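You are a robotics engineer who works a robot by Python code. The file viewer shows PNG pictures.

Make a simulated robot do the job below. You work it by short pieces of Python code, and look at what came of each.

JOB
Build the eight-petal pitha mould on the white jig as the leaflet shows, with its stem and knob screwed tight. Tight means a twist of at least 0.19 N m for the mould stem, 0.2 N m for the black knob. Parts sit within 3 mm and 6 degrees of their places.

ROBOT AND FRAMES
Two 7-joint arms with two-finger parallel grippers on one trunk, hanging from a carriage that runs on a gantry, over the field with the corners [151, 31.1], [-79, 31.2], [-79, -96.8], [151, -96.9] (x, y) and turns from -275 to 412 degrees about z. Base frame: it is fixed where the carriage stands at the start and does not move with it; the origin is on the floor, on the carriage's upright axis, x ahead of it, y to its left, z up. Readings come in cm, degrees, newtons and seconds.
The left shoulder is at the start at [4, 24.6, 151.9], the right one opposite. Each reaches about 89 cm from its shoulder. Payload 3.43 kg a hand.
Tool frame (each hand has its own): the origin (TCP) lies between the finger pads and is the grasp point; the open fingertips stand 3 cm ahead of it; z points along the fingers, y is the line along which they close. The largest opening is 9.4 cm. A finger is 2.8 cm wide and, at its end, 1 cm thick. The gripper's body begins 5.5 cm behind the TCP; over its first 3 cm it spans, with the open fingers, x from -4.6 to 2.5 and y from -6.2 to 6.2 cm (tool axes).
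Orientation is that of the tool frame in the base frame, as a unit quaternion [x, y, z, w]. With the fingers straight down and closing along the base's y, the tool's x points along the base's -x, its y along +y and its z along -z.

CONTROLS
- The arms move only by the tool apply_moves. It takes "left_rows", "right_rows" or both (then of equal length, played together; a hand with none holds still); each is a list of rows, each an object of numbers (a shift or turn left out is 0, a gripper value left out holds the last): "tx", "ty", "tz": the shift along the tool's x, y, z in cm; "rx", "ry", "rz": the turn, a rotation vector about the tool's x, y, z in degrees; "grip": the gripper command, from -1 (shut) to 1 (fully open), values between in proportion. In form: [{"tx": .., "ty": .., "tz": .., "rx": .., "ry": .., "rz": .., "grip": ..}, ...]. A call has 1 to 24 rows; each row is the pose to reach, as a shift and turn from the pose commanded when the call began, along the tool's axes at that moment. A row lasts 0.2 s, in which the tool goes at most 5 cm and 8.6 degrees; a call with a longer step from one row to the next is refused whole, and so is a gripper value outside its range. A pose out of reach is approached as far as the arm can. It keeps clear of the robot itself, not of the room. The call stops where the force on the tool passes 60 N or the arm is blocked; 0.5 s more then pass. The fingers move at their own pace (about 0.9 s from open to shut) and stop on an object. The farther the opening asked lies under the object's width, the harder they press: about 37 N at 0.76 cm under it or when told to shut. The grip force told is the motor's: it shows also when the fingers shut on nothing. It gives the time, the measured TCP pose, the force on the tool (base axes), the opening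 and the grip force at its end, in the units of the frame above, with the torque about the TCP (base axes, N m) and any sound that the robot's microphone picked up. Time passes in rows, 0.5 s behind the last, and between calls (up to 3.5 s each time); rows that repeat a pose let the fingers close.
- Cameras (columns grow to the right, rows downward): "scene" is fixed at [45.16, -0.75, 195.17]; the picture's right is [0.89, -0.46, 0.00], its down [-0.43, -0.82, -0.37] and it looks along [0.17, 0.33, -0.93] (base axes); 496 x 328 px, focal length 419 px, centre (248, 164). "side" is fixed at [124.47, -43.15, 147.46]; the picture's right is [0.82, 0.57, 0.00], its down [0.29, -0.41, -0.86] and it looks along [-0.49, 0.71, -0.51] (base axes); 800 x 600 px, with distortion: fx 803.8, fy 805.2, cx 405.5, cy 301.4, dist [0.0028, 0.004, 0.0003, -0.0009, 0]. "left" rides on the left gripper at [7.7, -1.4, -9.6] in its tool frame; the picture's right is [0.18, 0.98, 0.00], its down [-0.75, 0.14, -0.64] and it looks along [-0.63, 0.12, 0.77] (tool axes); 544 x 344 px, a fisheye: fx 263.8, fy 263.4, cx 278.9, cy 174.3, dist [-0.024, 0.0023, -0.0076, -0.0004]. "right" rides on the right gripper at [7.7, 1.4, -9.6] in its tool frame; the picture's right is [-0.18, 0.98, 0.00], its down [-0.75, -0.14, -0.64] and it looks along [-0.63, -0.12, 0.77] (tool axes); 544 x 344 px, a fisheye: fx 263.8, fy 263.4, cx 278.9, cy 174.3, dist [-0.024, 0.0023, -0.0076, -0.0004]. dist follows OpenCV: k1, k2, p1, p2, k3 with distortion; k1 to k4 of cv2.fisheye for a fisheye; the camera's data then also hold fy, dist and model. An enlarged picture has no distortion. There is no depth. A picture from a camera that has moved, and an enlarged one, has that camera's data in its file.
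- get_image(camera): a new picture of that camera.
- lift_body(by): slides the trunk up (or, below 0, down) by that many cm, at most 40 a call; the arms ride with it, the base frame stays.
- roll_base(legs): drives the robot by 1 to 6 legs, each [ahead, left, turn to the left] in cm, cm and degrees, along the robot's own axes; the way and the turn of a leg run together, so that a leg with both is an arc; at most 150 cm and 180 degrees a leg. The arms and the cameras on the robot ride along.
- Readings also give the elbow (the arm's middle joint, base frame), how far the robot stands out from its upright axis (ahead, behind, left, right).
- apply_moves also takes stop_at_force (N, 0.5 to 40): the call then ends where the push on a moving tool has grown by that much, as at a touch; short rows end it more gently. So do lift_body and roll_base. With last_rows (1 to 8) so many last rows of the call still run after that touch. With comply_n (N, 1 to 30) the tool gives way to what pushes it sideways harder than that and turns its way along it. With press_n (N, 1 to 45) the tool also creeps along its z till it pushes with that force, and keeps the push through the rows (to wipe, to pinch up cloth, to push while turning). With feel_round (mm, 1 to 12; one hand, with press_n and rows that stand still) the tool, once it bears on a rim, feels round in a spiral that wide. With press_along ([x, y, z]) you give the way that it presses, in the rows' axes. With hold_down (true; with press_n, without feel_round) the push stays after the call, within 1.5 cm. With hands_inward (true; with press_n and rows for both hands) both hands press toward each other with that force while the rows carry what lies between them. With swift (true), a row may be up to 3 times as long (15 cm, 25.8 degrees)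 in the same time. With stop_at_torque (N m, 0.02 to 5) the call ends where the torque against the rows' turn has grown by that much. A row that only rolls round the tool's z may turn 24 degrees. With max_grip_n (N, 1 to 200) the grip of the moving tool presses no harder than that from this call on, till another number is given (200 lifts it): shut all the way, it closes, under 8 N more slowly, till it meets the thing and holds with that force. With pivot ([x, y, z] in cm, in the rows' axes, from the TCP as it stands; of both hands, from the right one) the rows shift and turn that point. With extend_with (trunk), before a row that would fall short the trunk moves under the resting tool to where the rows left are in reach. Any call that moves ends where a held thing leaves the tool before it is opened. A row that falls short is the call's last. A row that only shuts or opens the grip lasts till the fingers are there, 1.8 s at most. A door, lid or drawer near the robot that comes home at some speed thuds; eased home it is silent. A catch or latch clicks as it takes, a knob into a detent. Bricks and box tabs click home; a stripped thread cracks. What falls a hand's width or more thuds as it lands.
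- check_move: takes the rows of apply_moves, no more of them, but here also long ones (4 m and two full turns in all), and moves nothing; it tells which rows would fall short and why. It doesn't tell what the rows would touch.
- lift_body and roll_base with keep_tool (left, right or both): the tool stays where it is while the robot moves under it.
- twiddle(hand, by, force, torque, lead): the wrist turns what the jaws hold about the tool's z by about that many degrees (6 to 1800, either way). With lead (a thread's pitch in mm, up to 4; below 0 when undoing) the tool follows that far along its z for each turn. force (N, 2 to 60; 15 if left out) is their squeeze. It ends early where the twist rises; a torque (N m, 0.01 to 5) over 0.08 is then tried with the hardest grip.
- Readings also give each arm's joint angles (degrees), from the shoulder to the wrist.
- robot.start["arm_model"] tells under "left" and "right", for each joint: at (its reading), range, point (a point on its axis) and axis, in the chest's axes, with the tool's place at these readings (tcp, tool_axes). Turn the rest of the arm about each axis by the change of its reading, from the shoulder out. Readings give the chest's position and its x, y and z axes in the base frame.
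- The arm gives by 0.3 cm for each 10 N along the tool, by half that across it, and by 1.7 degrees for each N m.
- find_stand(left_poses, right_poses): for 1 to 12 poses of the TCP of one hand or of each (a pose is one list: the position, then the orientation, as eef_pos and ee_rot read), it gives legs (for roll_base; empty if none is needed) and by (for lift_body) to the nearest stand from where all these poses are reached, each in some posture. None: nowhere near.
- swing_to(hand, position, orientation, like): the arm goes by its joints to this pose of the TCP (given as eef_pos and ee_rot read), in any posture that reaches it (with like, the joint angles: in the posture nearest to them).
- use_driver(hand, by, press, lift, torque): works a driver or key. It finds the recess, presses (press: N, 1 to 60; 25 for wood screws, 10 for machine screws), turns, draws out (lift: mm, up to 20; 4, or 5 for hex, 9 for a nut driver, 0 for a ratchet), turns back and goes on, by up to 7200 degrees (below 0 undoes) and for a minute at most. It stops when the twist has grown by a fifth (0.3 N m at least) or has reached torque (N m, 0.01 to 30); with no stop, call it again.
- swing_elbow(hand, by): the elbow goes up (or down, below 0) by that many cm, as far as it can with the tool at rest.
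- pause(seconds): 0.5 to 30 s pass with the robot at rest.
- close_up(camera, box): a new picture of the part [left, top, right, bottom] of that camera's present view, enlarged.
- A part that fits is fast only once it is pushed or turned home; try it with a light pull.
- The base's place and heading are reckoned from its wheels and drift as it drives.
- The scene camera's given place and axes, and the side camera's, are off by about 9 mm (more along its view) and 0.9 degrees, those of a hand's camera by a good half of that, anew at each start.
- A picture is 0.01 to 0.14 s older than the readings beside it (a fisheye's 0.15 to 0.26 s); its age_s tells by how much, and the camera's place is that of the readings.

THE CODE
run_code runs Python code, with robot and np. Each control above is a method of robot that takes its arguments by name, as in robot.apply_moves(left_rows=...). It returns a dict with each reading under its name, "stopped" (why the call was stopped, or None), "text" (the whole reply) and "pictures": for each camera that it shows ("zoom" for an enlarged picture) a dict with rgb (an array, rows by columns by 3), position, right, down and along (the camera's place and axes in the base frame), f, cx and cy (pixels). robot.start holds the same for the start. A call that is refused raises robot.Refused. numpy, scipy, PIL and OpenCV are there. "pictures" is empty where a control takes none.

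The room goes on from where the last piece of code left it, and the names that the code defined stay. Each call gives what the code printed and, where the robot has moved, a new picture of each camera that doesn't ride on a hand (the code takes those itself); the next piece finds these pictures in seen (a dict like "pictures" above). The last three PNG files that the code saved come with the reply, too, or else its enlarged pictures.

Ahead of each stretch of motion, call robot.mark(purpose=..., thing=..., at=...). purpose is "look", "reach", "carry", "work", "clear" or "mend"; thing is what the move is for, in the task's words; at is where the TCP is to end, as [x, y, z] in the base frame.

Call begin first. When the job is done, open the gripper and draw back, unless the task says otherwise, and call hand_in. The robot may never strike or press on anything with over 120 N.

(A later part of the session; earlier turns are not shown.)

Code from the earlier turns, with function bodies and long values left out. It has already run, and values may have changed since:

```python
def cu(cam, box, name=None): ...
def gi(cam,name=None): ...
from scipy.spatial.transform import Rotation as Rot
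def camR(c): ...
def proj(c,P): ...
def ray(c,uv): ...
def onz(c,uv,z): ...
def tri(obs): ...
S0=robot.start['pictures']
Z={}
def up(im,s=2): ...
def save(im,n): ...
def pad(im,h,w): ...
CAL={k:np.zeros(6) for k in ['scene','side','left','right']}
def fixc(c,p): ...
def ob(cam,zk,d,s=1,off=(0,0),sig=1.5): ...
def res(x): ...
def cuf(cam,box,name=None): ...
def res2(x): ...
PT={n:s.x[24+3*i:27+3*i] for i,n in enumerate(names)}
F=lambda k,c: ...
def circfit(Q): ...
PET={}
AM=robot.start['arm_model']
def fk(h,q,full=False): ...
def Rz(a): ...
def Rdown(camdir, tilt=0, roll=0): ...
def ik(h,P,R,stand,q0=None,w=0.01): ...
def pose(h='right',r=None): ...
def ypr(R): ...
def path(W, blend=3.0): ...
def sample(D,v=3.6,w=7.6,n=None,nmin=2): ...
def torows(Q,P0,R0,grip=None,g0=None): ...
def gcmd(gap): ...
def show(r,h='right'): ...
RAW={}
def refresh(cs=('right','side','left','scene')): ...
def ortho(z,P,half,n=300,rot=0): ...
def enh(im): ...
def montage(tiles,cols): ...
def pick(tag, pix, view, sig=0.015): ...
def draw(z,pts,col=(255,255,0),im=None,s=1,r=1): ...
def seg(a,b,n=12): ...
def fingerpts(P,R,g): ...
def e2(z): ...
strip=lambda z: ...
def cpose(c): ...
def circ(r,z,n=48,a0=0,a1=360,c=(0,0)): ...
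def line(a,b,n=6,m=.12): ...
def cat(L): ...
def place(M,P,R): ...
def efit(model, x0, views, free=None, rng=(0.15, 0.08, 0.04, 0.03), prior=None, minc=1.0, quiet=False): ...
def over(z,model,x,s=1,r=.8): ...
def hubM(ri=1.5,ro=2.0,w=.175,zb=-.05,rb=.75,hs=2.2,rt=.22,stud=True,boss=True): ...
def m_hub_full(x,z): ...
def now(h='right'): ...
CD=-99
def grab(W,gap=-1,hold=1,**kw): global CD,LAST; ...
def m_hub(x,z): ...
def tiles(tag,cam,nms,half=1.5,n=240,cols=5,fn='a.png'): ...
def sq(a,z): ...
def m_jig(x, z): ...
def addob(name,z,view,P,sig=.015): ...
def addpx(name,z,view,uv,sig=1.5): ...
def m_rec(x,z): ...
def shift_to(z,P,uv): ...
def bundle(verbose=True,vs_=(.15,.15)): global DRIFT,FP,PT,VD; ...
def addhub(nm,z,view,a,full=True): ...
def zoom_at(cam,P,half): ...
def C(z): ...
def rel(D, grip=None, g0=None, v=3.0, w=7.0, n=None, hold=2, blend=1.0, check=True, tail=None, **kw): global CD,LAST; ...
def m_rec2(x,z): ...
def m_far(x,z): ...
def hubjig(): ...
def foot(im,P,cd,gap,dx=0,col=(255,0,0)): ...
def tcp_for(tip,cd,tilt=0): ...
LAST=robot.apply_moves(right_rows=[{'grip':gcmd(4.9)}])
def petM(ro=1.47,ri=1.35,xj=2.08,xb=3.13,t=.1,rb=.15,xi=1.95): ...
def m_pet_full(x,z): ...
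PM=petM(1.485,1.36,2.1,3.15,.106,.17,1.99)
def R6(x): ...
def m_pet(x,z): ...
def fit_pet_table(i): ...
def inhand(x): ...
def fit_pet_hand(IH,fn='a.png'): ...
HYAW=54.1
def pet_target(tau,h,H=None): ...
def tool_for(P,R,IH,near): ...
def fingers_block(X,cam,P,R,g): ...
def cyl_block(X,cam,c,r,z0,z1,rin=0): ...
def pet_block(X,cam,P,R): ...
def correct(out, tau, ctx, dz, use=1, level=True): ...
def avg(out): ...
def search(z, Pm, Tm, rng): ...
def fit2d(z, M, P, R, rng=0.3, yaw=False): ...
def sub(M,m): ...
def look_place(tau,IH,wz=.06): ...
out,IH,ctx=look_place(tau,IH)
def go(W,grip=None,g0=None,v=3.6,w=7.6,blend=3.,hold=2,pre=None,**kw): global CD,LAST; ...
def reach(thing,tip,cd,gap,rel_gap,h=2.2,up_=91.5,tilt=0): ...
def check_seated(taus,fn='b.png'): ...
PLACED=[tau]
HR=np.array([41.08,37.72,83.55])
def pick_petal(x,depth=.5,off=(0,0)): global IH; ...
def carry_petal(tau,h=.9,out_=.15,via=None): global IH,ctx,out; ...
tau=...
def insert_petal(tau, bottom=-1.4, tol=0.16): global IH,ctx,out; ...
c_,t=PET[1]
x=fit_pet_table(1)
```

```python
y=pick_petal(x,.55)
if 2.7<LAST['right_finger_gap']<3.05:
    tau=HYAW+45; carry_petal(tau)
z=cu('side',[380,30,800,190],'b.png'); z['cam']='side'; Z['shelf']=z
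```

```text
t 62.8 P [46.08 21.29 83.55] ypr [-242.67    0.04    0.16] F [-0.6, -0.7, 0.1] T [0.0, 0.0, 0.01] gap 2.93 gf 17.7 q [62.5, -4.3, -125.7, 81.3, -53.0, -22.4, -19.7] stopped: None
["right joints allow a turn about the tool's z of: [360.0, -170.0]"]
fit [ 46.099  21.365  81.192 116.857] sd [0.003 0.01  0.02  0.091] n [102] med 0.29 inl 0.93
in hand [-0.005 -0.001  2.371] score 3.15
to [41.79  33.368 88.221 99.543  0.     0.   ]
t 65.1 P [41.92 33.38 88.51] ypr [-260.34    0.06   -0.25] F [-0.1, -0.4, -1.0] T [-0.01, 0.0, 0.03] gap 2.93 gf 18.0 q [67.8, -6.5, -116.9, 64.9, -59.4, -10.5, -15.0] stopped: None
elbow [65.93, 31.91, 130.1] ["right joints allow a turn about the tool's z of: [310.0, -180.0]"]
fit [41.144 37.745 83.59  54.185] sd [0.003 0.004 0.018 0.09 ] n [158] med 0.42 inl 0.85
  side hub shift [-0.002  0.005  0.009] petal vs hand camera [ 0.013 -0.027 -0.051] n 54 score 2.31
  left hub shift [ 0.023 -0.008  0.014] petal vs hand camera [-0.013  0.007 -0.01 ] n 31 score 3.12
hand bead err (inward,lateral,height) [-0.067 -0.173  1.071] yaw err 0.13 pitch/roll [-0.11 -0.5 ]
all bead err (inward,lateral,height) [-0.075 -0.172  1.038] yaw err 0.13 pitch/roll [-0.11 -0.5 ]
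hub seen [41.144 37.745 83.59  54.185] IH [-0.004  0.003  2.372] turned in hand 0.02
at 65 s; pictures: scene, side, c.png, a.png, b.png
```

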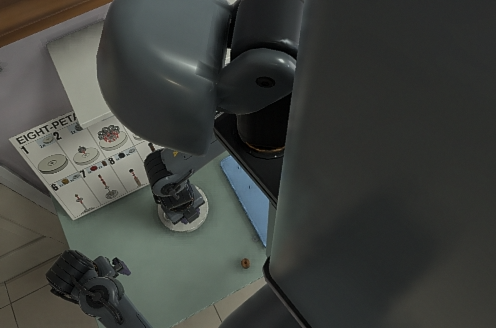

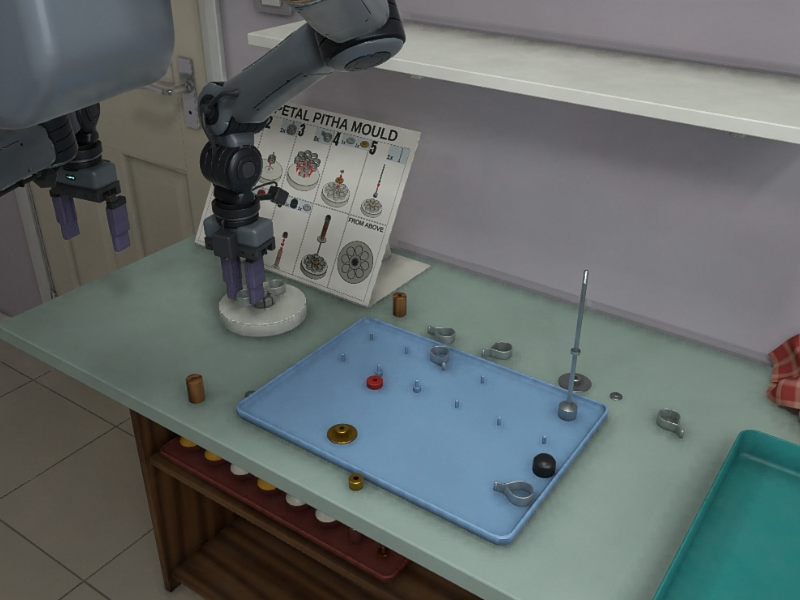

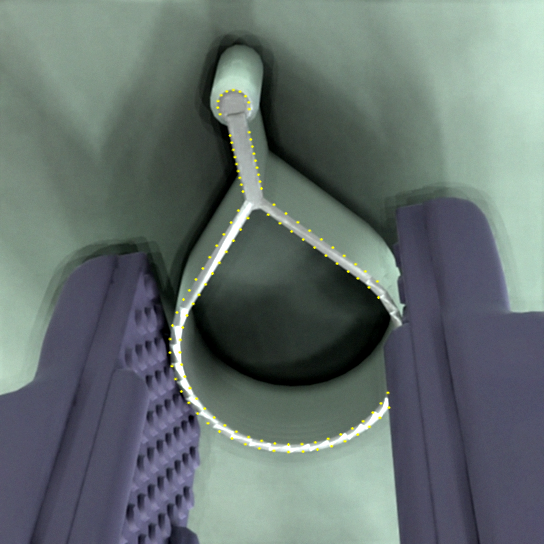

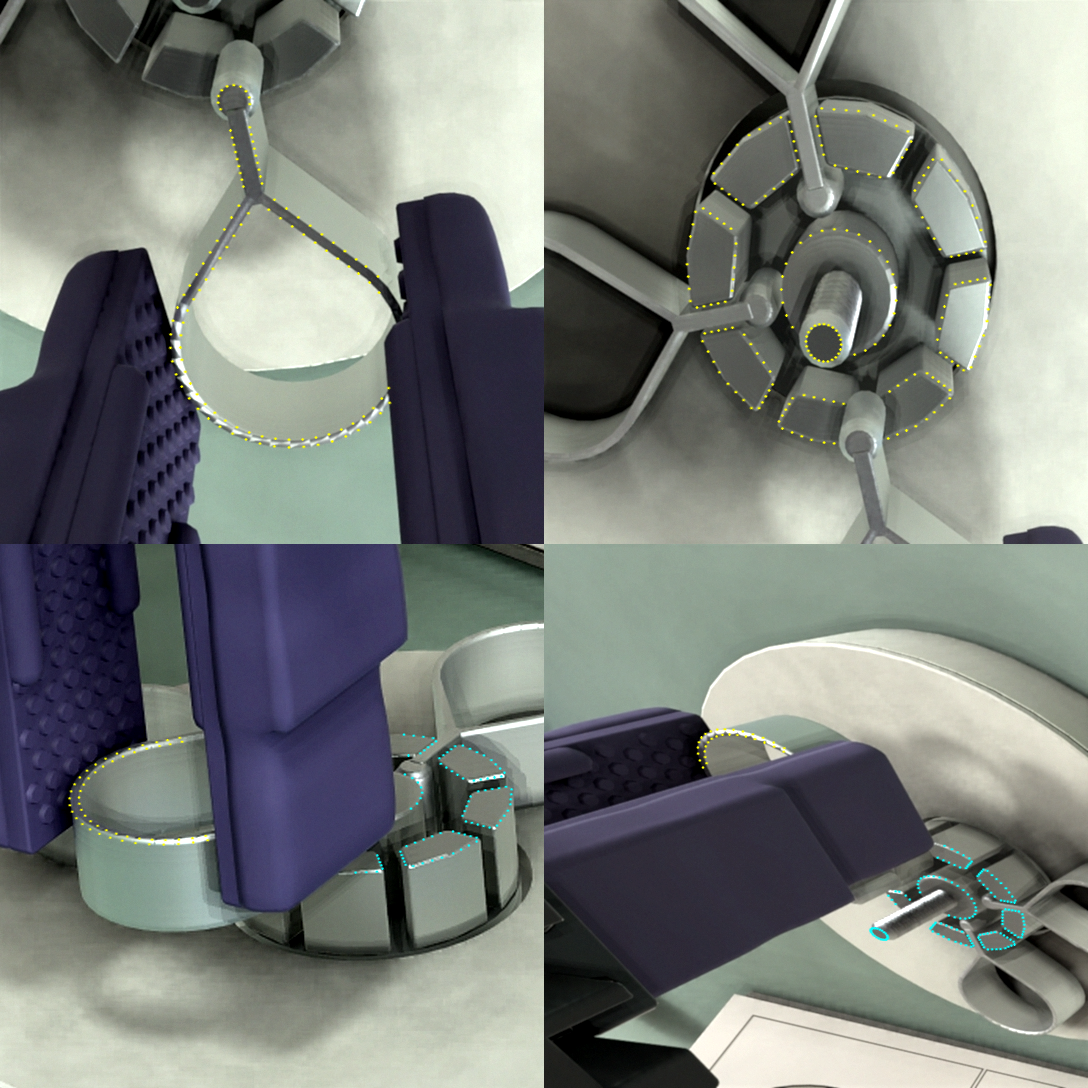

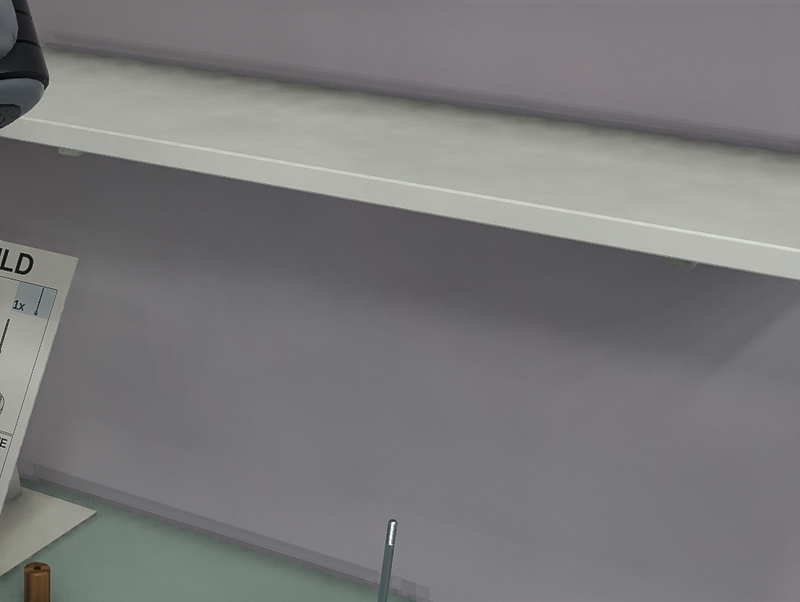

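```python
insert_petal(tau)
# shelf edge from the start pictures: line along x
sc0=fixc(S0['scene'],CAL['scene']); sd0=fixc(S0['side'],CAL['side'])
def edge_yz(obs):
    A=[];b=[]
    for c_,uv in obs:
        d=ray(c_,uv); n_=np.array([d[2],-d[1]]); n_/=np.linalg.norm(n_); A.append(n_); b.append(n_@c_['position'][1:])
    return np.linalg.lstsq(np.array(A),np.array(b),rcond=None)[0]
zs=C(Z['shelf'])
print('top front',edge_yz([(zs,(400,183)),(zs,(700,234)),(zs,(60,124)),(sc0,(81,126)),(sc0,(355,4))]))
for u in[(400,205),(700,263)]:
    d=ray(zs,u); print('bottom front at y=48',zs['position']+d*(48-zs['position'][1])/d[1])
def chest(r=None):
    r=LAST if r is None else r; return np.array(r['chest position']),np.array(r['chest axes']).T
def simarm(q,Q,wt=np.ones(7),ch=None):
    cp,cR=chest() if ch is None else ch; q=np.array(q,float); out_=[]; rg=np.array(AM['right']['range'])
    for w in Q:
        Pt=cR.T@(w[:3]-cp); Rt=cR.T@Rdown(*w[3:6])
        for it in range(4):
            p,a,pts,axs=fk('right',q,True); J=np.vstack([np.cross(axs,p-pts).T,axs.T*30])
            e=np.r_[Pt-p,30*Rot.from_matrix(Rt@a.T).as_rotvec()]; Wi=np.diag(1/wt)
            q=np.clip(q+np.degrees(Wi@J.T@np.linalg.solve(J@Wi@J.T+1*np.eye(6),e)),rg[:,0],rg[:,1])
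        p,a,pts,axs=fk('right',q,True); out_.append((q.copy(),pts@cR.T+cp))
    return out_
tests=[([57.4,-21.2,-105.7,26.7,-61.8,-11.2,42.6],[[36.8,36.9,86.3,17.5,0,0],[36.8,36.9,91.5,17.5,0,0],[45.3,22.7,88.2,117,0,0],[46,21.4,85.7,117,0,0]],[66.7,-5.3,-127.2,85.2,-53.3,-20.5,-15.1]),
([41.3,68.4,-122.8,115.1,-13.0,-40.7,30.7],[[85.3,12.5,83.7,0,0,0],[85.3,12.5,90,0,0,0],[37.5,36.6,92.5,17.6,0,0],[36.7,37,88.3,17.6,0,0]],[59.9,-18.1,-103.9,34.6,-64.4,-13.2,46.4]),
([50.3,-5.6,-89.4,49.1,-52.5,-46.7,143.8],[[40.3,41.1,86.1,-93.7,-17.7,0],[40.3,41.1,91.5,-93.7,-17.7,0],[84.2,13.4,88.2,0,0,0],[85.5,12.6,85.7,0,0,0]],[43.2,71.2,-122.9,118.4,-15.0,-41.2,30.7])]
for q0,W,q1 in tests: print(simarm(q0,path(W)[::2])[-1][0].round(0),q1)
```

```text
t 66.4 P [41.61 33.59 87.52] ypr [-260.92   -0.16    0.01] F [0.1, 0.1, -0.1] T [-0.02, 0.01, -0.03] gap 2.93 gf 18.4 q [66.5, -7.2, -117.4, 62.2, -58.3, -9.8, -16.2] stopped: None
["right joints allow a turn about the tool's z of: [300.0, -180.0]"]
fit [41.201 37.873 83.581 53.699] sd [0.003 0.004 0.018 0.095] n [163] med 0.62 inl 0.83
  side hub shift [-0.004  0.003  0.01 ] petal vs hand camera [0.03  0.042 0.01 ] n 54 score 2.57
  left hub shift [0.007 0.002 0.008] petal vs hand camera [ 0.004 -0.025 -0.013] n 31 score 3.24
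hand bead err (inward,lateral,height) [-0.047  0.06   0.033] yaw err 0.13 pitch/roll [ 0.25 -0.34]
all bead err (inward,lateral,height) [-0.043  0.047  0.031] yaw err 0.13 pitch/roll [ 0.25 -0.34]
hub seen [41.201 37.873 83.581 53.699] IH [-0.004  0.001  2.371] turned in hand 0.04
not lined up
top front [ 48.713 121.69 ]
bottom front at y=48 [ 88.76   48.    120.506]
bottom front at y=48 [107.136  48.    120.276]
[  67.   -6. -128.   85.  -53.  -20.  -14.] [66.7, -5.3, -127.2, 85.2, -53.3, -20.5, -15.1]
[  60.  -17. -104.   37.  -64.  -13.   48.] [59.9, -18.1, -103.9, 34.6, -64.4, -13.2, 46.4]
[  45.   71. -125.  119.  -15.  -41.   32.] [43.2, 71.2, -122.9, 118.4, -15.0, -41.2, 30.7]
at 66 s; pictures: scene, side, a.png
```

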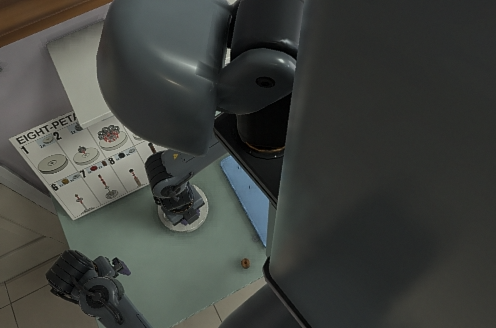

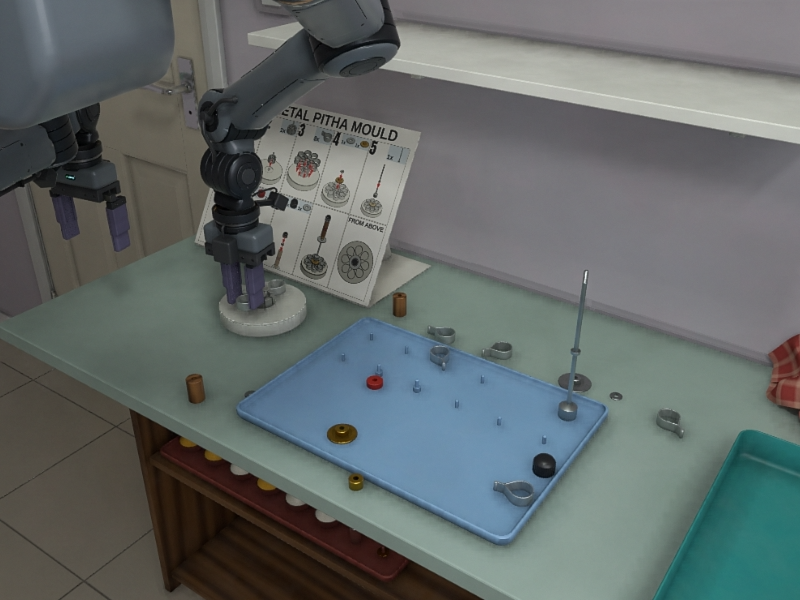

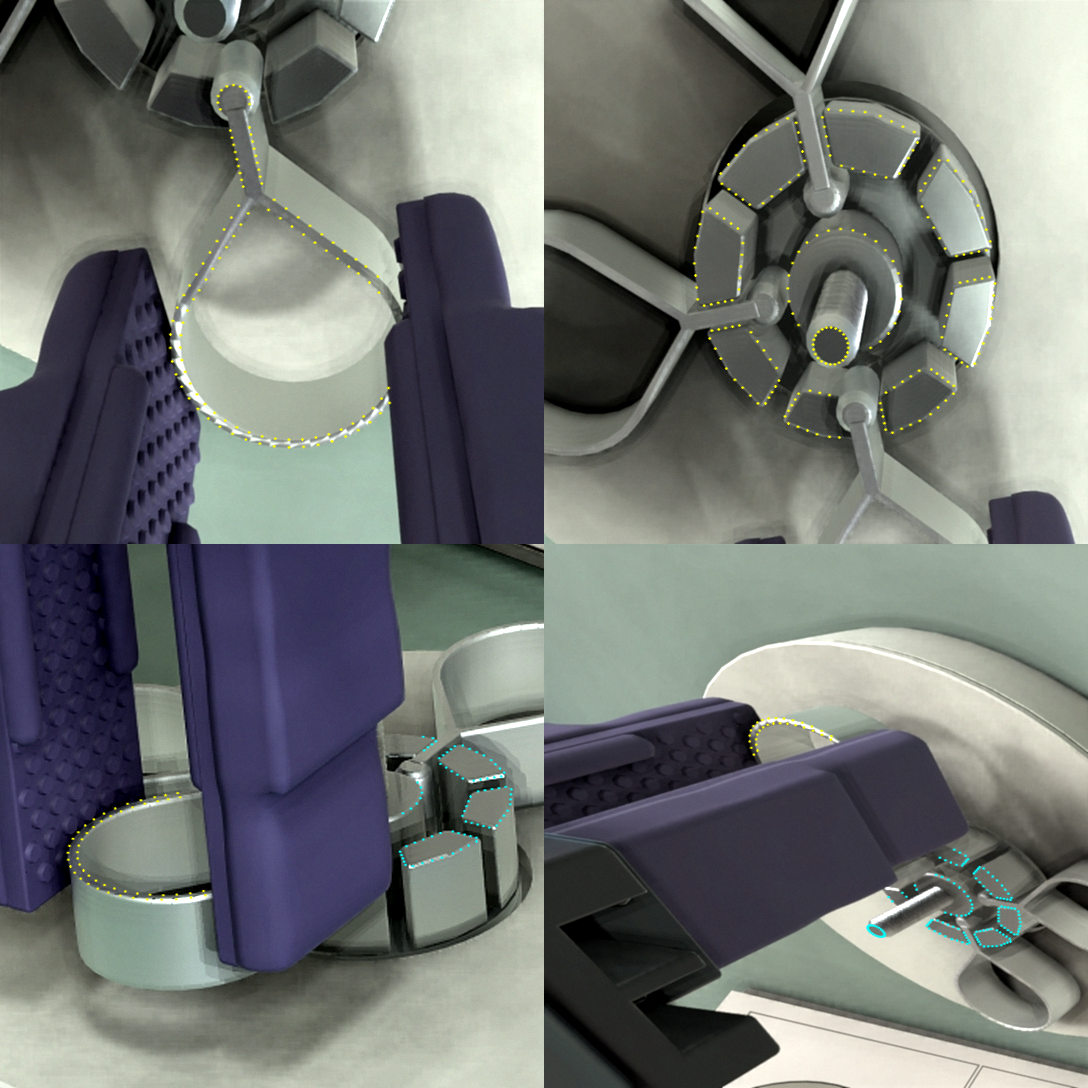

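```python
def slide_in(tau,bottom=-1.4):
    global out,IH,ctx
    e=out[1][0]; d=correct(out,tau,ctx,min(.04,max(0,e[2]-.1)),level=False); d2=d.copy(); d2[2]=-(e[2]-bottom)
    rel([d,d2],v=.28,hold=2,blend=.05,stop_at_force=3); out,IH,ctx=look_place(tau,IH)
def insert_petal(tau,bottom=-1.4,tol=.16):
    global out,IH,ctx
    rel([correct(out,tau,ctx,out[1][0][2]-.33,level=False)]); out,IH,ctx=look_place(tau,IH)
    e=out[1][0]
    if abs(e[0])>tol or abs(e[1])>tol or abs(out[1][1])>2 or e[2]<-.05: print('not lined up'); return False
    slide_in(tau,bottom); return True
slide_in(tau)
def segdist(a,b,f,n=25): return min(f(p) for p in np.linspace(a,b,n))
def dshelf(p): return np.linalg.norm([max(0,30-p[0]),max(0,48.2-p[1]),max(0,119.6-p[2],p[2]-122)])
STEM_ON_TRAY=True
def dstem(p):
    s=PT['stem'] if STEM_ON_TRAY else np.r_[HR[:2],107.]
    return np.linalg.norm([p[0]-s[0],p[1]-s[1],max(0,p[2]-s[2])])
def clearance(W,q=None,ch=None,start=None,verbose=True):
    P,R=now(); y=ypr(R); y[0]+=360*round((CD-y[0])/360); W=[list(a)+[0]*(6-len(a)) for a in W]
    D=path([np.r_[P,y] if start is None else start]+W)[::2]; S=simarm(LAST['right_joint angles'] if q is None else q,D,ch=ch); res_=[]
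    for w,(q_,p) in zip(D,S):
        Rt=Rdown(*w[3:6]); cam=w[:3]+Rt@[8.3,1.5,-10.3]
        parts=[(p[3],p[4],5.5),(p[3],p[3],7.5),(p[4],p[4],6.3),(p[5],p[5],5.6),(p[1],p[3],6.5),(cam,cam,2.6),(p[6],w[:3]+Rt@[0,0,-8],4.),(w[:3]+Rt@[0,3.5,-8],w[:3]+Rt@[0,-3.5,-8],3.7)]
        res_.append([[segdist(a,b,f,12)-r for a,b,r in parts] for f in(dshelf,dstem)])
    res_=np.array(res_); nm=['forearm','elbow','j5','j6','upper','camera','flange','body']
    if verbose:
        for j,k in enumerate(['shelf','stem']):
            i=np.unravel_index(res_[:,j].argmin(),res_[:,j].shape); print(k,'clear by',round(res_[:,j].min(),1),nm[i[1]],'at',D[i[0]][:3].round(0),end='; ')
        print('end q',S[-1][0].round(0),'elbow',S[-1][1][3].round(0))
    return S[-1][0]
P,R=now()
for i,cd in[(2,180.8),(7,190.3),(2,.8),(4,-48),(3,-131),(3,49),(6,-36),(6,144)]:
    c_=PET[i][0]; print(i,cd,end=' '); clearance([[P[0],P[1],91,99],[c_[0]-1,c_[1]-2,c_[2]+7,cd],[*c_[:2],c_[2]+2.5,cd]])
```

```text
t 68.5 P [41.71 33.56 86.15] ypr [-260.67   -0.09   -0.07] F [0.3, 0.2, 0.2] T [0.04, 0.01, -0.01] gap 2.93 gf 18.0 q [65.0, -8.3, -118.4, 59.2, -57.0, -9.5, -17.7] stopped: None
["right joints allow a turn about the tool's z of: [300.0, -170.0]"]
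fit [41.032 37.782 83.708 53.933] sd [0.003 0.005 0.016 0.125] n [189] med 0.53 inl 0.8
  side hub shift [0.003 0.005 0.003] petal vs hand camera [ 0.013 -0.033 -0.056] n 54 score 2.84
  left hub shift [ 0.012 -0.008  0.004] petal vs hand camera [-0.035 -0.042 -0.064] n 32 score 3.92
hand bead err (inward,lateral,height) [ 0.059 -0.009 -1.261] yaw err -0.1 pitch/roll [ 0.15 -0.37]
all bead err (inward,lateral,height) [ 0.032  0.002 -1.326] yaw err -0.1 pitch/roll [ 0.15 -0.37]
hub seen [41.032 37.782 83.708 53.933] IH [-0.007  0.001  2.37 ] turned in hand -0.07
2 180.8 shelf clear by -1.6 forearm at [68. 47. 87.]; stem clear by 19.8 j6 at [69. 49. 84.]; end q [  77.   16. -147.   64.  -29.   11. -109.] elbow [ 80.  36. 134.]
7 190.3 shelf clear by 7.2 j5 at [42. 33. 90.]; stem clear by 10.7 body at [96. 23. 84.]; end q [  72.   70. -146.  102.  -17.  -18. -157.] elbow [107.  21. 137.]
2 0.8 shelf clear by -1.6 forearm at [67. 46. 88.]; stem clear by 14.5 camera at [69. 49. 84.]; end q [ 58.  27. -99.  57. -55. -11.  39.] elbow [ 85.  32. 127.]
4 -48 shelf clear by 0.7 j5 at [69. 40. 89.]; stem clear by 13.4 forearm at [72. 43. 84.]; end q [ 51.  38. -90.  75. -57. -22.  89.] elbow [ 92.  29. 126.]
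3 -131 shelf clear by -1.3 j5 at [70. 45. 89.]; stem clear by 9.7 forearm at [79. 50. 84.]; end q [ 45.  35. -70.  52. -61. -22. 147.] elbow [ 91.  28. 124.]
3 49 shelf clear by -2.4 forearm at [77. 48. 88.]; stem clear by 10.2 body at [79. 50. 85.]; end q [  64.   34. -114.   58.  -47.    0.   -9.] elbow [ 89.  32. 130.]
6 -36 shelf clear by -1.0 j5 at [101.  46.  88.]; stem clear by -1.8 body at [92. 44. 89.]; end q [  54.   48. -104.   36.  -45.   16.   44.] elbow [ 97.  27. 129.]
6 144 shelf clear by -0.2 j5 at [98. 45. 88.]; stem clear by -1.2 body at [98. 45. 88.]; end q [  67.   46. -145.   45.  -20.   27. -106.] elbow [ 97.  29. 132.]
at 69 s; pictures: scene, side, a.png
```

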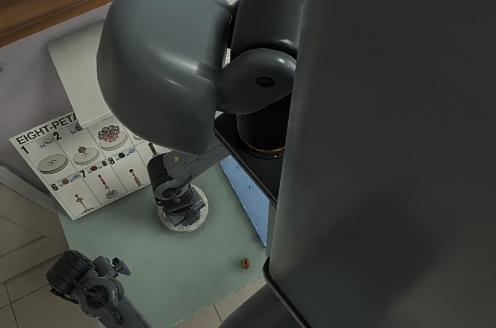

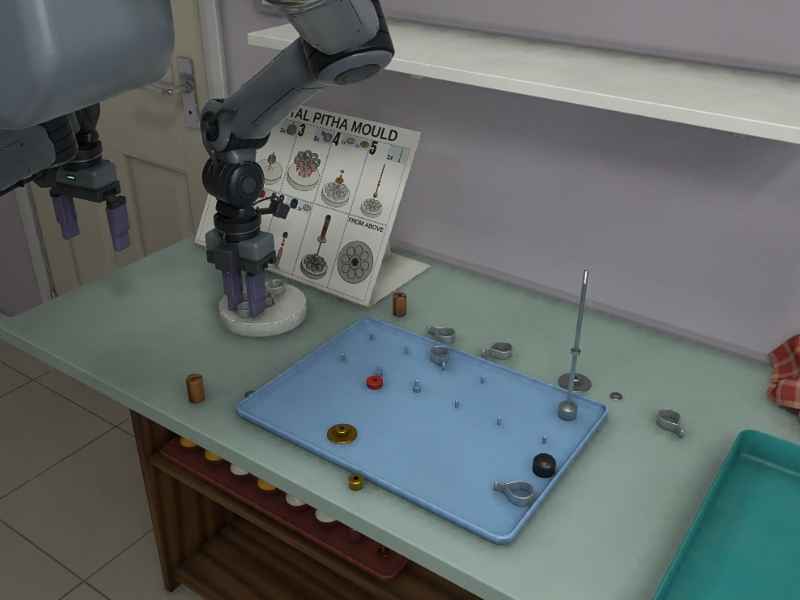

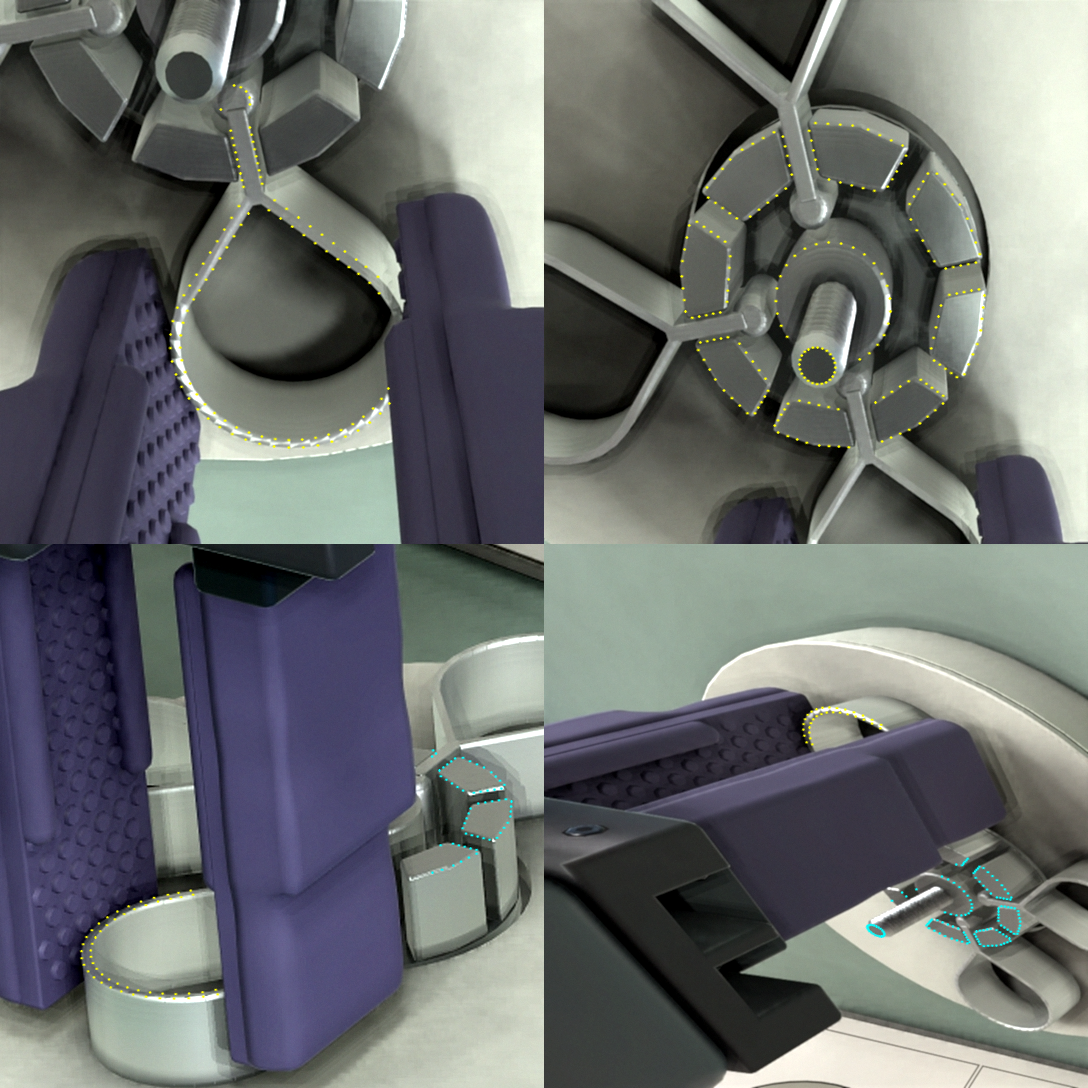

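```python
PLACED.append(tau)
def simswing(q,by,ch=None):
    cp,cR=chest() if ch is None else ch; q=np.array(q,float); p0,a0,pts,_=fk('right',q,True); z0=pts[3][2]; rg=np.array(AM['right']['range'])
    for it in range(400):
        p,a,pts,axs=fk('right',q,True)
        if (pts[3][2]-z0-by)*np.sign(by)>=0: break
        J=np.vstack([np.cross(axs,p-pts).T,axs.T*30]); n_=np.linalg.svd(J)[2][-1]
        dz=np.cross(axs[:3],pts[3]-pts[:3])[:,2]@n_[:3]; q=q+n_*np.sign(dz*by)*1.0
        q=q+np.degrees(np.linalg.pinv(J)@np.r_[p0-p,30*Rot.from_matrix(a0@a.T).as_rotvec()])
    return q
def slotW(tau,cd,z): return [*(HR[:2]+(Rz(tau)@[-4.26,0,0])[:2]),z,cd,0,0]
cur=np.r_[P[:2],91,99,0,0]
qa=simarm(LAST['right_joint angles'],path([np.r_[P,99,0,0],cur]))[-1][0]
for by in(-10,-14):
    q=simswing(qa,by); st=cur; print('--- by',by,q.round(0))
    for i,cd,t2,cd2 in[(2,1,189,9),(7,10,144,-36),(6,-36,-36,-36),(4,-48,54,54),(3,49,-126,54)]:
        c_=PET[i][0]; via=[[90,28,90,cd],[104,34,88.5,cd]] if i==6 else []
        e=[*c_[:2],c_[2]+2.5,cd,0,0]; print('pick',i,end=' ')
        q=clearance([[*st[:2],91,st[3]]]+via+[[c_[0]-1,c_[1]-2,c_[2]+7,cd],e],q=q,start=st)
        st=np.array(slotW(t2,cd2,86.5)); print('place ',end=' ')
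        q=clearance([[*e[:2],88,cd]]+via[::-1]+[slotW(t2,cd2,92),st],q=q,start=np.array(e))
```

```text
--- by -10 [ 47.  -1. -74.  62. -80. -45. -36.]
pick 2 shelf clear by 0.3 j5 at [60. 43. 89.]; stem clear by 12.6 forearm at [69. 49. 84.]; end q [ 37.  24. -49.  53. -64. -42.  11.] elbow [ 85.  26. 120.]
place  shelf clear by -0.5 j5 at [53. 42. 91.]; stem clear by 12.6 forearm at [69. 49. 84.]; end q [ 39.   0. -59.  53. -69. -55.  28.] elbow [ 72.  25. 119.]
pick 7 shelf clear by 1.5 j5 at [47. 38. 91.]; stem clear by 10.7 body at [96. 23. 84.]; end q [ -3.  76. -55. 101. -35. -23.   6.] elbow [109.  11. 133.]
place  shelf clear by 2.7 j5 at [46. 35. 92.]; stem clear by 10.0 body at [93. 24. 88.]; end q [ 43.   2. -73.  58. -71. -45.  88.] elbow [ 72.  27. 120.]
pick 6 shelf clear by -0.4 j5 at [104.  46.  88.]; stem clear by 4.7 body at [104.  44.  88.]; end q [ 44.  45. -68.  25. -57.  -2.  20.] elbow [ 96.  26. 126.]
place  shelf clear by -1.1 j5 at [105.  47.  88.]; stem clear by 5.2 body at [95. 30. 89.]; end q [ 52. -20. -72.  18. -59. -36.  68.] elbow [ 59.  25. 126.]
pick 4 shelf clear by -0.6 j5 at [41. 40. 91.]; stem clear by 11.4 forearm at [72. 43. 84.]; end q [ 37.  36. -65.  73. -64. -34.  77.] elbow [ 92.  25. 122.]
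place  shelf clear by 0.4 j5 at [66. 41. 89.]; stem clear by 11.3 forearm at [72. 43. 84.]; end q [ 53. -10. -91.  46. -66. -29.   6.] elbow [ 64.  27. 124.]
pick 3 shelf clear by -1.7 forearm at [76. 48. 88.]; stem clear by 10.2 body at [79. 50. 85.]; end q [ 53.  35. -88.  54. -56. -12. -24.] elbow [ 90.  30. 126.]
place  shelf clear by -3.2 j5 at [54. 44. 91.]; stem clear by 10.2 body at [79. 50. 84.]; end q [ 56.  -5. -90.  41. -65. -24.  -2.] elbow [ 67.  29. 125.]
--- by -14 [ 34.  -5. -51.  61. -83. -67. -49.]
pick 2 shelf clear by 3.1 j5 at [56. 41. 89.]; stem clear by 11.3 forearm at [69. 49. 84.]; end q [ 26.  17. -22.  55. -60. -62. -10.] elbow [ 83.  22. 116.]
place  shelf clear by 3.2 j5 at [61. 45. 89.]; stem clear by 11.2 forearm at [69. 49. 84.]; end q [ 28.  -3. -39.  57. -60. -72.   7.] elbow [ 71.  20. 115.]
pick 7 shelf clear by 5.2 j5 at [46. 38. 91.]; stem clear by 10.7 body at [96. 23. 84.]; end q [-18.  -1.  49.  97. -66. -76. -72.] elbow [ 81.  -5. 111.]
place  shelf clear by 10.5 j6 at [46. 35. 92.]; stem clear by 10.0 body at [93. 24. 88.]; end q [ 14.  -5. -33.  70. -32. -84.  22.] elbow [ 71.  13. 112.]
pick 6 shelf clear by 7.5 j6 at [104.  45.  88.]; stem clear by 4.7 body at [104.  44.  88.]; end q [ 19.  26.  31.  42. -32. -70. -51.] elbow [ 92.  19. 117.]
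place  shelf clear by 6.6 j6 at [39. 40. 92.]; stem clear by 5.2 body at [95. 30. 89.]; end q [ 30. -15. -36.  43. -25. -75.  19.] elbow [ 64.  20. 117.]
pick 4 shelf clear by 7.0 j6 at [40. 40. 91.]; stem clear by 9.8 j5 at [72. 43. 84.]; end q [  5.   6.   3.  78. -43. -81.   8.] elbow [ 81.  10. 111.]
place  shelf clear by 7.2 j5 at [41. 35. 92.]; stem clear by 9.8 j5 at [72. 43. 84.]; end q [ 29. -10. -47.  52. -55. -72. -35.] elbow [ 67.  20. 116.]
pick 3 shelf clear by 3.1 j5 at [75. 47. 88.]; stem clear by 4.9 forearm at [79. 50. 84.]; end q [ 25.  23. -16.  52. -61. -58. -66.] elbow [ 87.  22. 117.]
place  shelf clear by 2.6 j5 at [48. 42. 91.]; stem clear by 4.9 forearm at [79. 50. 84.]; end q [ 33.  -6. -40.  48. -54. -70. -45.] elbow [ 69.  22. 117.]
at 69 s; pictures: none, as the robot has not moved
```

```python
mid=np.array([67,36,87.5,10,0,0]); 
qa=clearance([[P[0],P[1],91,99],[62,35,90,15],mid]); 
print([ (b,simswing(qa,b).round(0)) for b in(-5,-8,-11,-14,-17,-19)])
for by in(-16,-18):
    q=simswing(qa,by); st=mid; print('--- by',by,q.round(0))
    for i,cd,t2,cd2 in[(2,1,189,9),(7,10,144,-36),(6,-36,-36,-36),(4,-48,54,54),(3,49,-126,54)]:
        c_=PET[i][0]; via=[[90,28,90,cd],[104,34,88.5,cd]] if i==6 else []
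        e=[*c_[:2],c_[2]+2.5,cd,0,0]; print('pick',i,end=' ')
        q=clearance(([] if i==2 else [[*st[:2],91,st[3]]])+via+[[c_[0]-1,c_[1]-2,c_[2]+7,cd],e],q=q,start=st)
        st=np.array(slotW(t2,cd2,86.5)); print('place ',end=' ')
        q=clearance([[*e[:2],88,cd]]+via[::-1]+[slotW(t2,cd2,92),st],q=q,start=np.array(e))
```

```text
shelf clear by 4.3 j5 at [62. 35. 90.]; stem clear by 16.4 camera at [67. 36. 88.]; end q [  59.   37. -102.   92.  -58.  -26.   51.] elbow [ 91.  31. 128.]
[(-5, array([ 42.,  38., -78.,  90., -68., -36.,  42.])), (-8, array([ 32.,  36., -63.,  89., -74., -43.,  36.])), (-11, array([ 24.,  32., -48.,  88., -79., -51.,  30.])), (-14, array([ 15.,  25., -32.,  86., -85., -61.,  23.])), (-17, array([  7.,  12., -11.,  85., -90., -77.,  10.])), (-19, array([ -5.,   0.,   0.,  95., -42., -89., -48.]))]
--- by -16 [ 10.  17. -19.  85. -89. -70.  16.]
pick 2 shelf clear by 3.3 j5 at [68. 45. 88.]; stem clear by 11.3 forearm at [69. 49. 84.]; end q [ 28.  18. -27.  54. -61. -58.  -5.] elbow [ 84.  23. 117.]
place  shelf clear by 2.3 j5 at [57. 43. 90.]; stem clear by 11.3 forearm at [69. 49. 84.]; end q [ 30.  -2. -42.  56. -63. -70.  12.] elbow [ 71.  21. 116.]
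pick 7 shelf clear by 4.3 j5 at [47. 38. 91.]; stem clear by 10.7 body at [96. 23. 84.]; end q [-18.  -1.  49.  97. -66. -76. -72.] elbow [ 81.  -5. 111.]
place  shelf clear by 10.5 j6 at [46. 35. 92.]; stem clear by 10.0 body at [93. 24. 88.]; end q [ 14.  -5. -33.  70. -32. -84.  22.] elbow [ 71.  13. 112.]
pick 6 shelf clear by 7.5 j6 at [104.  45.  88.]; stem clear by 4.7 body at [104.  44.  88.]; end q [ 19.  26.  31.  42. -32. -70. -51.] elbow [ 92.  19. 117.]
place  shelf clear by 6.6 j6 at [39. 40. 92.]; stem clear by 5.2 body at [95. 30. 89.]; end q [ 30. -15. -36.  43. -25. -75.  19.] elbow [ 64.  20. 117.]
pick 4 shelf clear by 7.0 j6 at [40. 40. 91.]; stem clear by 9.8 j5 at [72. 43. 84.]; end q [  5.   6.   3.  78. -43. -81.   8.] elbow [ 81.  10. 111.]
place  shelf clear by 7.2 j5 at [41. 35. 92.]; stem clear by 9.8 j5 at [72. 43. 84.]; end q [ 29. -10. -47.  52. -55. -72. -35.] elbow [ 67.  20. 116.]
pick 3 shelf clear by 3.1 j5 at [75. 47. 88.]; stem clear by 4.9 forearm at [79. 50. 84.]; end q [ 25.  23. -16.  52. -61. -58. -66.] elbow [ 87.  22. 117.]
place  shelf clear by 2.6 j5 at [48. 42. 91.]; stem clear by 4.9 forearm at [79. 50. 84.]; end q [ 33.  -6. -40.  48. -54. -70. -45.] elbow [ 69.  22. 117.]
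--- by -18 [  3.   3.   1.  87. -84. -87.  -7.]
pick 2 shelf clear by 5.7 j5 at [68. 46. 87.]; stem clear by 11.3 forearm at [69. 49. 84.]; end q [ 23.  14. -14.  57. -54. -68. -20.] elbow [ 82.  20. 115.]
place  shelf clear by 4.6 j5 at [67. 48. 88.]; stem clear by 11.3 forearm at [69. 49. 84.]; end q [ 24.  -4. -34.  60. -53. -77.  -3.] elbow [ 71.  18. 114.]
pick 7 shelf clear by 7.0 j5 at [46. 38. 90.]; stem clear by 10.7 body at [96. 23. 84.]; end q [-18.  -1.  49.  97. -66. -76. -72.] elbow [ 81.  -5. 111.]
place  shelf clear by 10.5 j6 at [46. 35. 92.]; stem clear by 10.0 body at [93. 24. 88.]; end q [ 14.  -5. -33.  70. -32. -84.  22.] elbow [ 71.  13. 112.]
pick 6 shelf clear by 7.5 j6 at [104.  45.  88.]; stem clear by 4.7 body at [104.  44.  88.]; end q [ 19.  26.  31.  42. -32. -70. -51.] elbow [ 92.  19. 117.]
place  shelf clear by 6.6 j6 at [39. 40. 92.]; stem clear by 5.2 body at [95. 30. 89.]; end q [ 30. -15. -36.  43. -25. -75.  19.] elbow [ 64.  20. 117.]
pick 4 shelf clear by 7.0 j6 at [40. 40. 91.]; stem clear by 9.8 j5 at [72. 43. 84.]; end q [  5.   6.   3.  78. -43. -81.   8.] elbow [ 81.  10. 111.]
place  shelf clear by 7.2 j5 at [41. 35. 92.]; stem clear by 9.8 j5 at [72. 43. 84.]; end q [ 29. -10. -47.  52. -55. -72. -35.] elbow [ 67.  20. 116.]
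pick 3 shelf clear by 3.1 j5 at [75. 47. 88.]; stem clear by 4.9 forearm at [79. 50. 84.]; end q [ 25.  23. -16.  52. -61. -58. -66.] elbow [ 87.  22. 117.]
place  shelf clear by 2.6 j5 at [48. 42. 91.]; stem clear by 4.9 forearm at [79. 50. 84.]; end q [ 33.  -6. -40.  48. -54. -70. -45.] elbow [ 69.  22. 117.]
at 69 s; pictures: none, as the robot has not moved
```

```python
for mid in ([67,41,86.3,5,0,0],[66,43,86,5,0,0],[P[0],P[1],89,99,0,0]):
    qa=clearance([[P[0],P[1],90,99],[58,36,88.5,15],mid] if mid[0]>50 else [mid]); print([ (b,simswing(qa,b).round(0)[3:]) for b in(-8,-11,-14,-16,-17)])
```

```text
shelf clear by 2.3 j5 at [67. 41. 86.]; stem clear by 16.0 camera at [67. 41. 86.]; end q [ 58.  34. -99.  81. -58. -22.  49.] elbow [ 89.  31. 128.]
[(-8, array([ 77., -72., -43.,  30.])), (-11, array([ 76., -76., -53.,  22.])), (-14, array([ 75., -78., -67.,  10.])), (-16, array([ 77., -73., -78.,  -6.])), (-17, array([ 81., -57., -85., -27.]))]
shelf clear by 1.6 j5 at [66. 43. 86.]; stem clear by 16.9 camera at [66. 43. 86.]; end q [ 59.  31. -99.  75. -58. -20.  47.] elbow [ 88.  32. 128.]
[(-8, array([ 71., -72., -43.,  27.])), (-11, array([ 70., -74., -55.,  17.])), (-14, array([ 71., -73., -70.,   3.])), (-16, array([ 75., -60., -81., -21.])), (-17, array([ 81., -28., -86., -53.]))]
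shelf clear by 7.5 j5 at [42. 34. 89.]; stem clear by 32.4 elbow at [42. 34. 86.]; end q [  68.   -6. -116.   65.  -60.  -10.  -15.] elbow [ 66.  32. 130.]
[(-8, array([ 60., -73., -39., -36.])), (-11, array([ 58., -76., -53., -46.])), (-14, array([ 60., -74., -70., -61.])), (-16, array([ 64., -64., -81., -77.])), (-17, array([ 67., -52., -85., -91.]))]
at 69 s; pictures: none, as the robot has not moved
```

```python
P,R=now(); y=ypr(R)
robot.mark(purpose='clear',thing='petal',at=[float(P[0]),float(P[1]),90])
go([[P[0]+.3,P[1]-.2,90,CD]],pre=gcmd(3.8),hold=0)
robot.mark(purpose='reach',thing='petal',at=[69.4,48.9,83.5])
LAST=robot.swing_elbow(hand='right',by=-16); show(LAST); print(LAST['right_elbow'],LAST['text'].split('\n')[-3:])
P,R=now(); c_=PET[2][0]
clearance([[c_[0]-5,c_[1]-3,c_[2]+7.5,1],[*c_[:2],c_[2]+4.7,1],[*c_[:2],c_[2]+2.5,1]])
check_seated(PLACED)
```

```text
t 70.3 P [41.95 33.3  90.14] ypr [-261.24    0.09    0.07] F [0.1, 0.2, 0.2] T [-0.03, -0.02, -0.01] gap 3.85 gf 0.0 q [69.0, -5.0, -115.1, 68.2, -61.1, -11.3, -13.2] stopped: None
elbow [66.46, 32.42, 130.81] ["right joints allow a turn about the tool's z of: [320.0, -180.0]"]
t 72.6 P [41.99 33.3  90.12] ypr [-261.24   -0.07    0.09] F [-0.1, 0.3, -0.5] T [0.0, 0.01, -0.03] gap 3.85 gf 0.1 q [27.2, -6.6, -41.4, 62.0, -77.2, -76.6, -61.3] stopped: None
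[69.03, 19.48, 115.36] ['stands out: [50.5, 9.4, 37.3, 31.0]', 'chest position: [54.61, -5.05, 143.96]', 'chest axes: [[-0.1855, 0.9827, 0.0002], [-0.9827, -0.1855, -0.0001], [-0.0001, -0.0002, 1.0]]']
shelf clear by 6.1 j5 at [63. 45. 89.]; stem clear by 11.5 forearm at [69. 49. 84.]; end q [ 21.  12. -11.  58. -50. -71. -26.] elbow [ 82.  19. 114.]
at 73 s; pictures: scene, side, b.png
```

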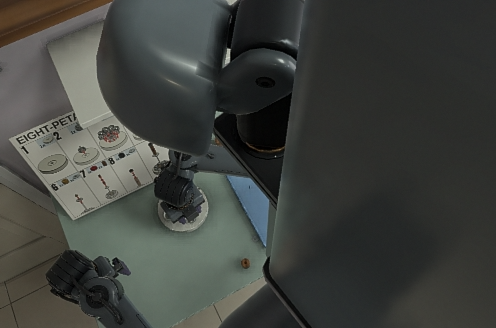

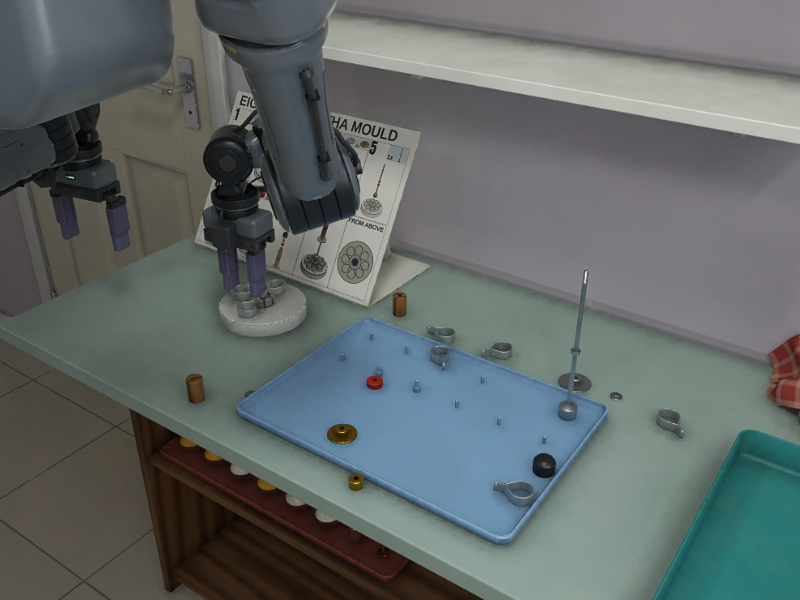

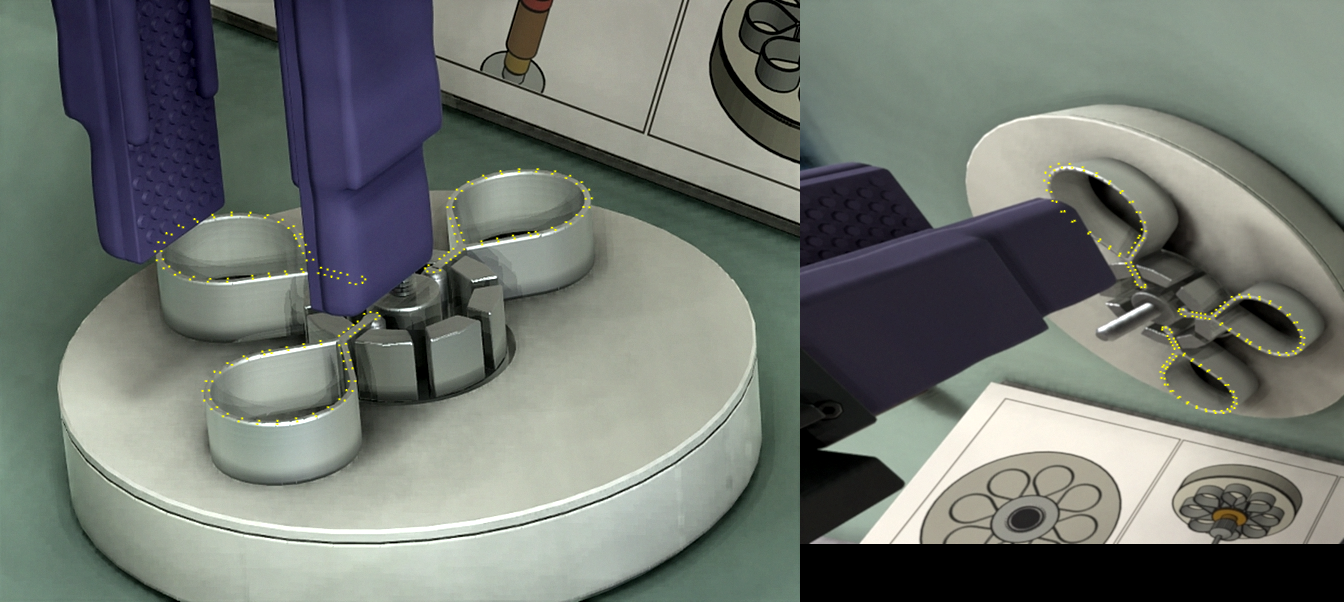

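```python
_go=go
def go(W,minclear=1.5,**kw):
    P,R=now(); y=ypr(R); y[0]+=360*round((CD-y[0])/360); W=[list(a)+[0]*(6-len(a)) for a in W]
    D=path([np.r_[P,y]]+W)[::2]; S=simarm(LAST['right_joint angles'],D); m=[99,99]
    for w,(q_,p) in zip(D,S):
        Rt=Rdown(*w[3:6]); cam=w[:3]+Rt@[8.3,1.5,-10.3]
        parts=[(p[3],p[4],5.5),(p[3],p[3],7.5),(p[4],p[4],6.3),(p[5],p[5],5.6),(cam,cam,2.6),(p[6],w[:3]+Rt@[0,0,-8],4.),(w[:3]+Rt@[0,3.5,-8],w[:3]+Rt@[0,-3.5,-8],3.7)]
        for j,f in enumerate((dshelf,dstem)): m[j]=min(m[j],min(segdist(a,b,f,10)-r for a,b,r in parts))
    if STEM_ON_TRAY is None: m[1]=99
    print('forecast clear',np.round(m,1),'q',S[-1][0].round(0))
    if min(m)<minclear: print('NOT MOVED'); return None
    return _go(W,**kw)
robot.mark(purpose='reach',thing='petal',at=[69.4,48.9,83.5])
go([[c_[0]-5,c_[1]-3,c_[2]+7.5,.8],[c_[0],c_[1]+.1,c_[2]+4.7,.8]],grip=gcmd(3.85))
x=fit_pet_table(2)
```

```text
forecast clear [ 6.1 11.8] q [ 20.  10.  -6.  62. -55. -76. -23.]
t 76.5 P [69.38 48.88 85.47] ypr [ 0.8  -0.23 -0.11] F [0.2, 0.9, 0.0] T [0.02, -0.03, 0.02] gap 3.85 gf 0.0 q [17.6, 6.7, -1.4, 64.8, -42.9, -79.7, -38.5] stopped: None
elbow [79.5, 17.03, 112.77] ["right joints allow a turn about the tool's z of: [220.0, -240.0]"]
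fit [  69.4     48.654   81.245 -179.904] sd [0.008 0.002 0.014 0.098] n [128] med 0.36 inl 0.98
at 77 s; pictures: scene, side, a.png
```

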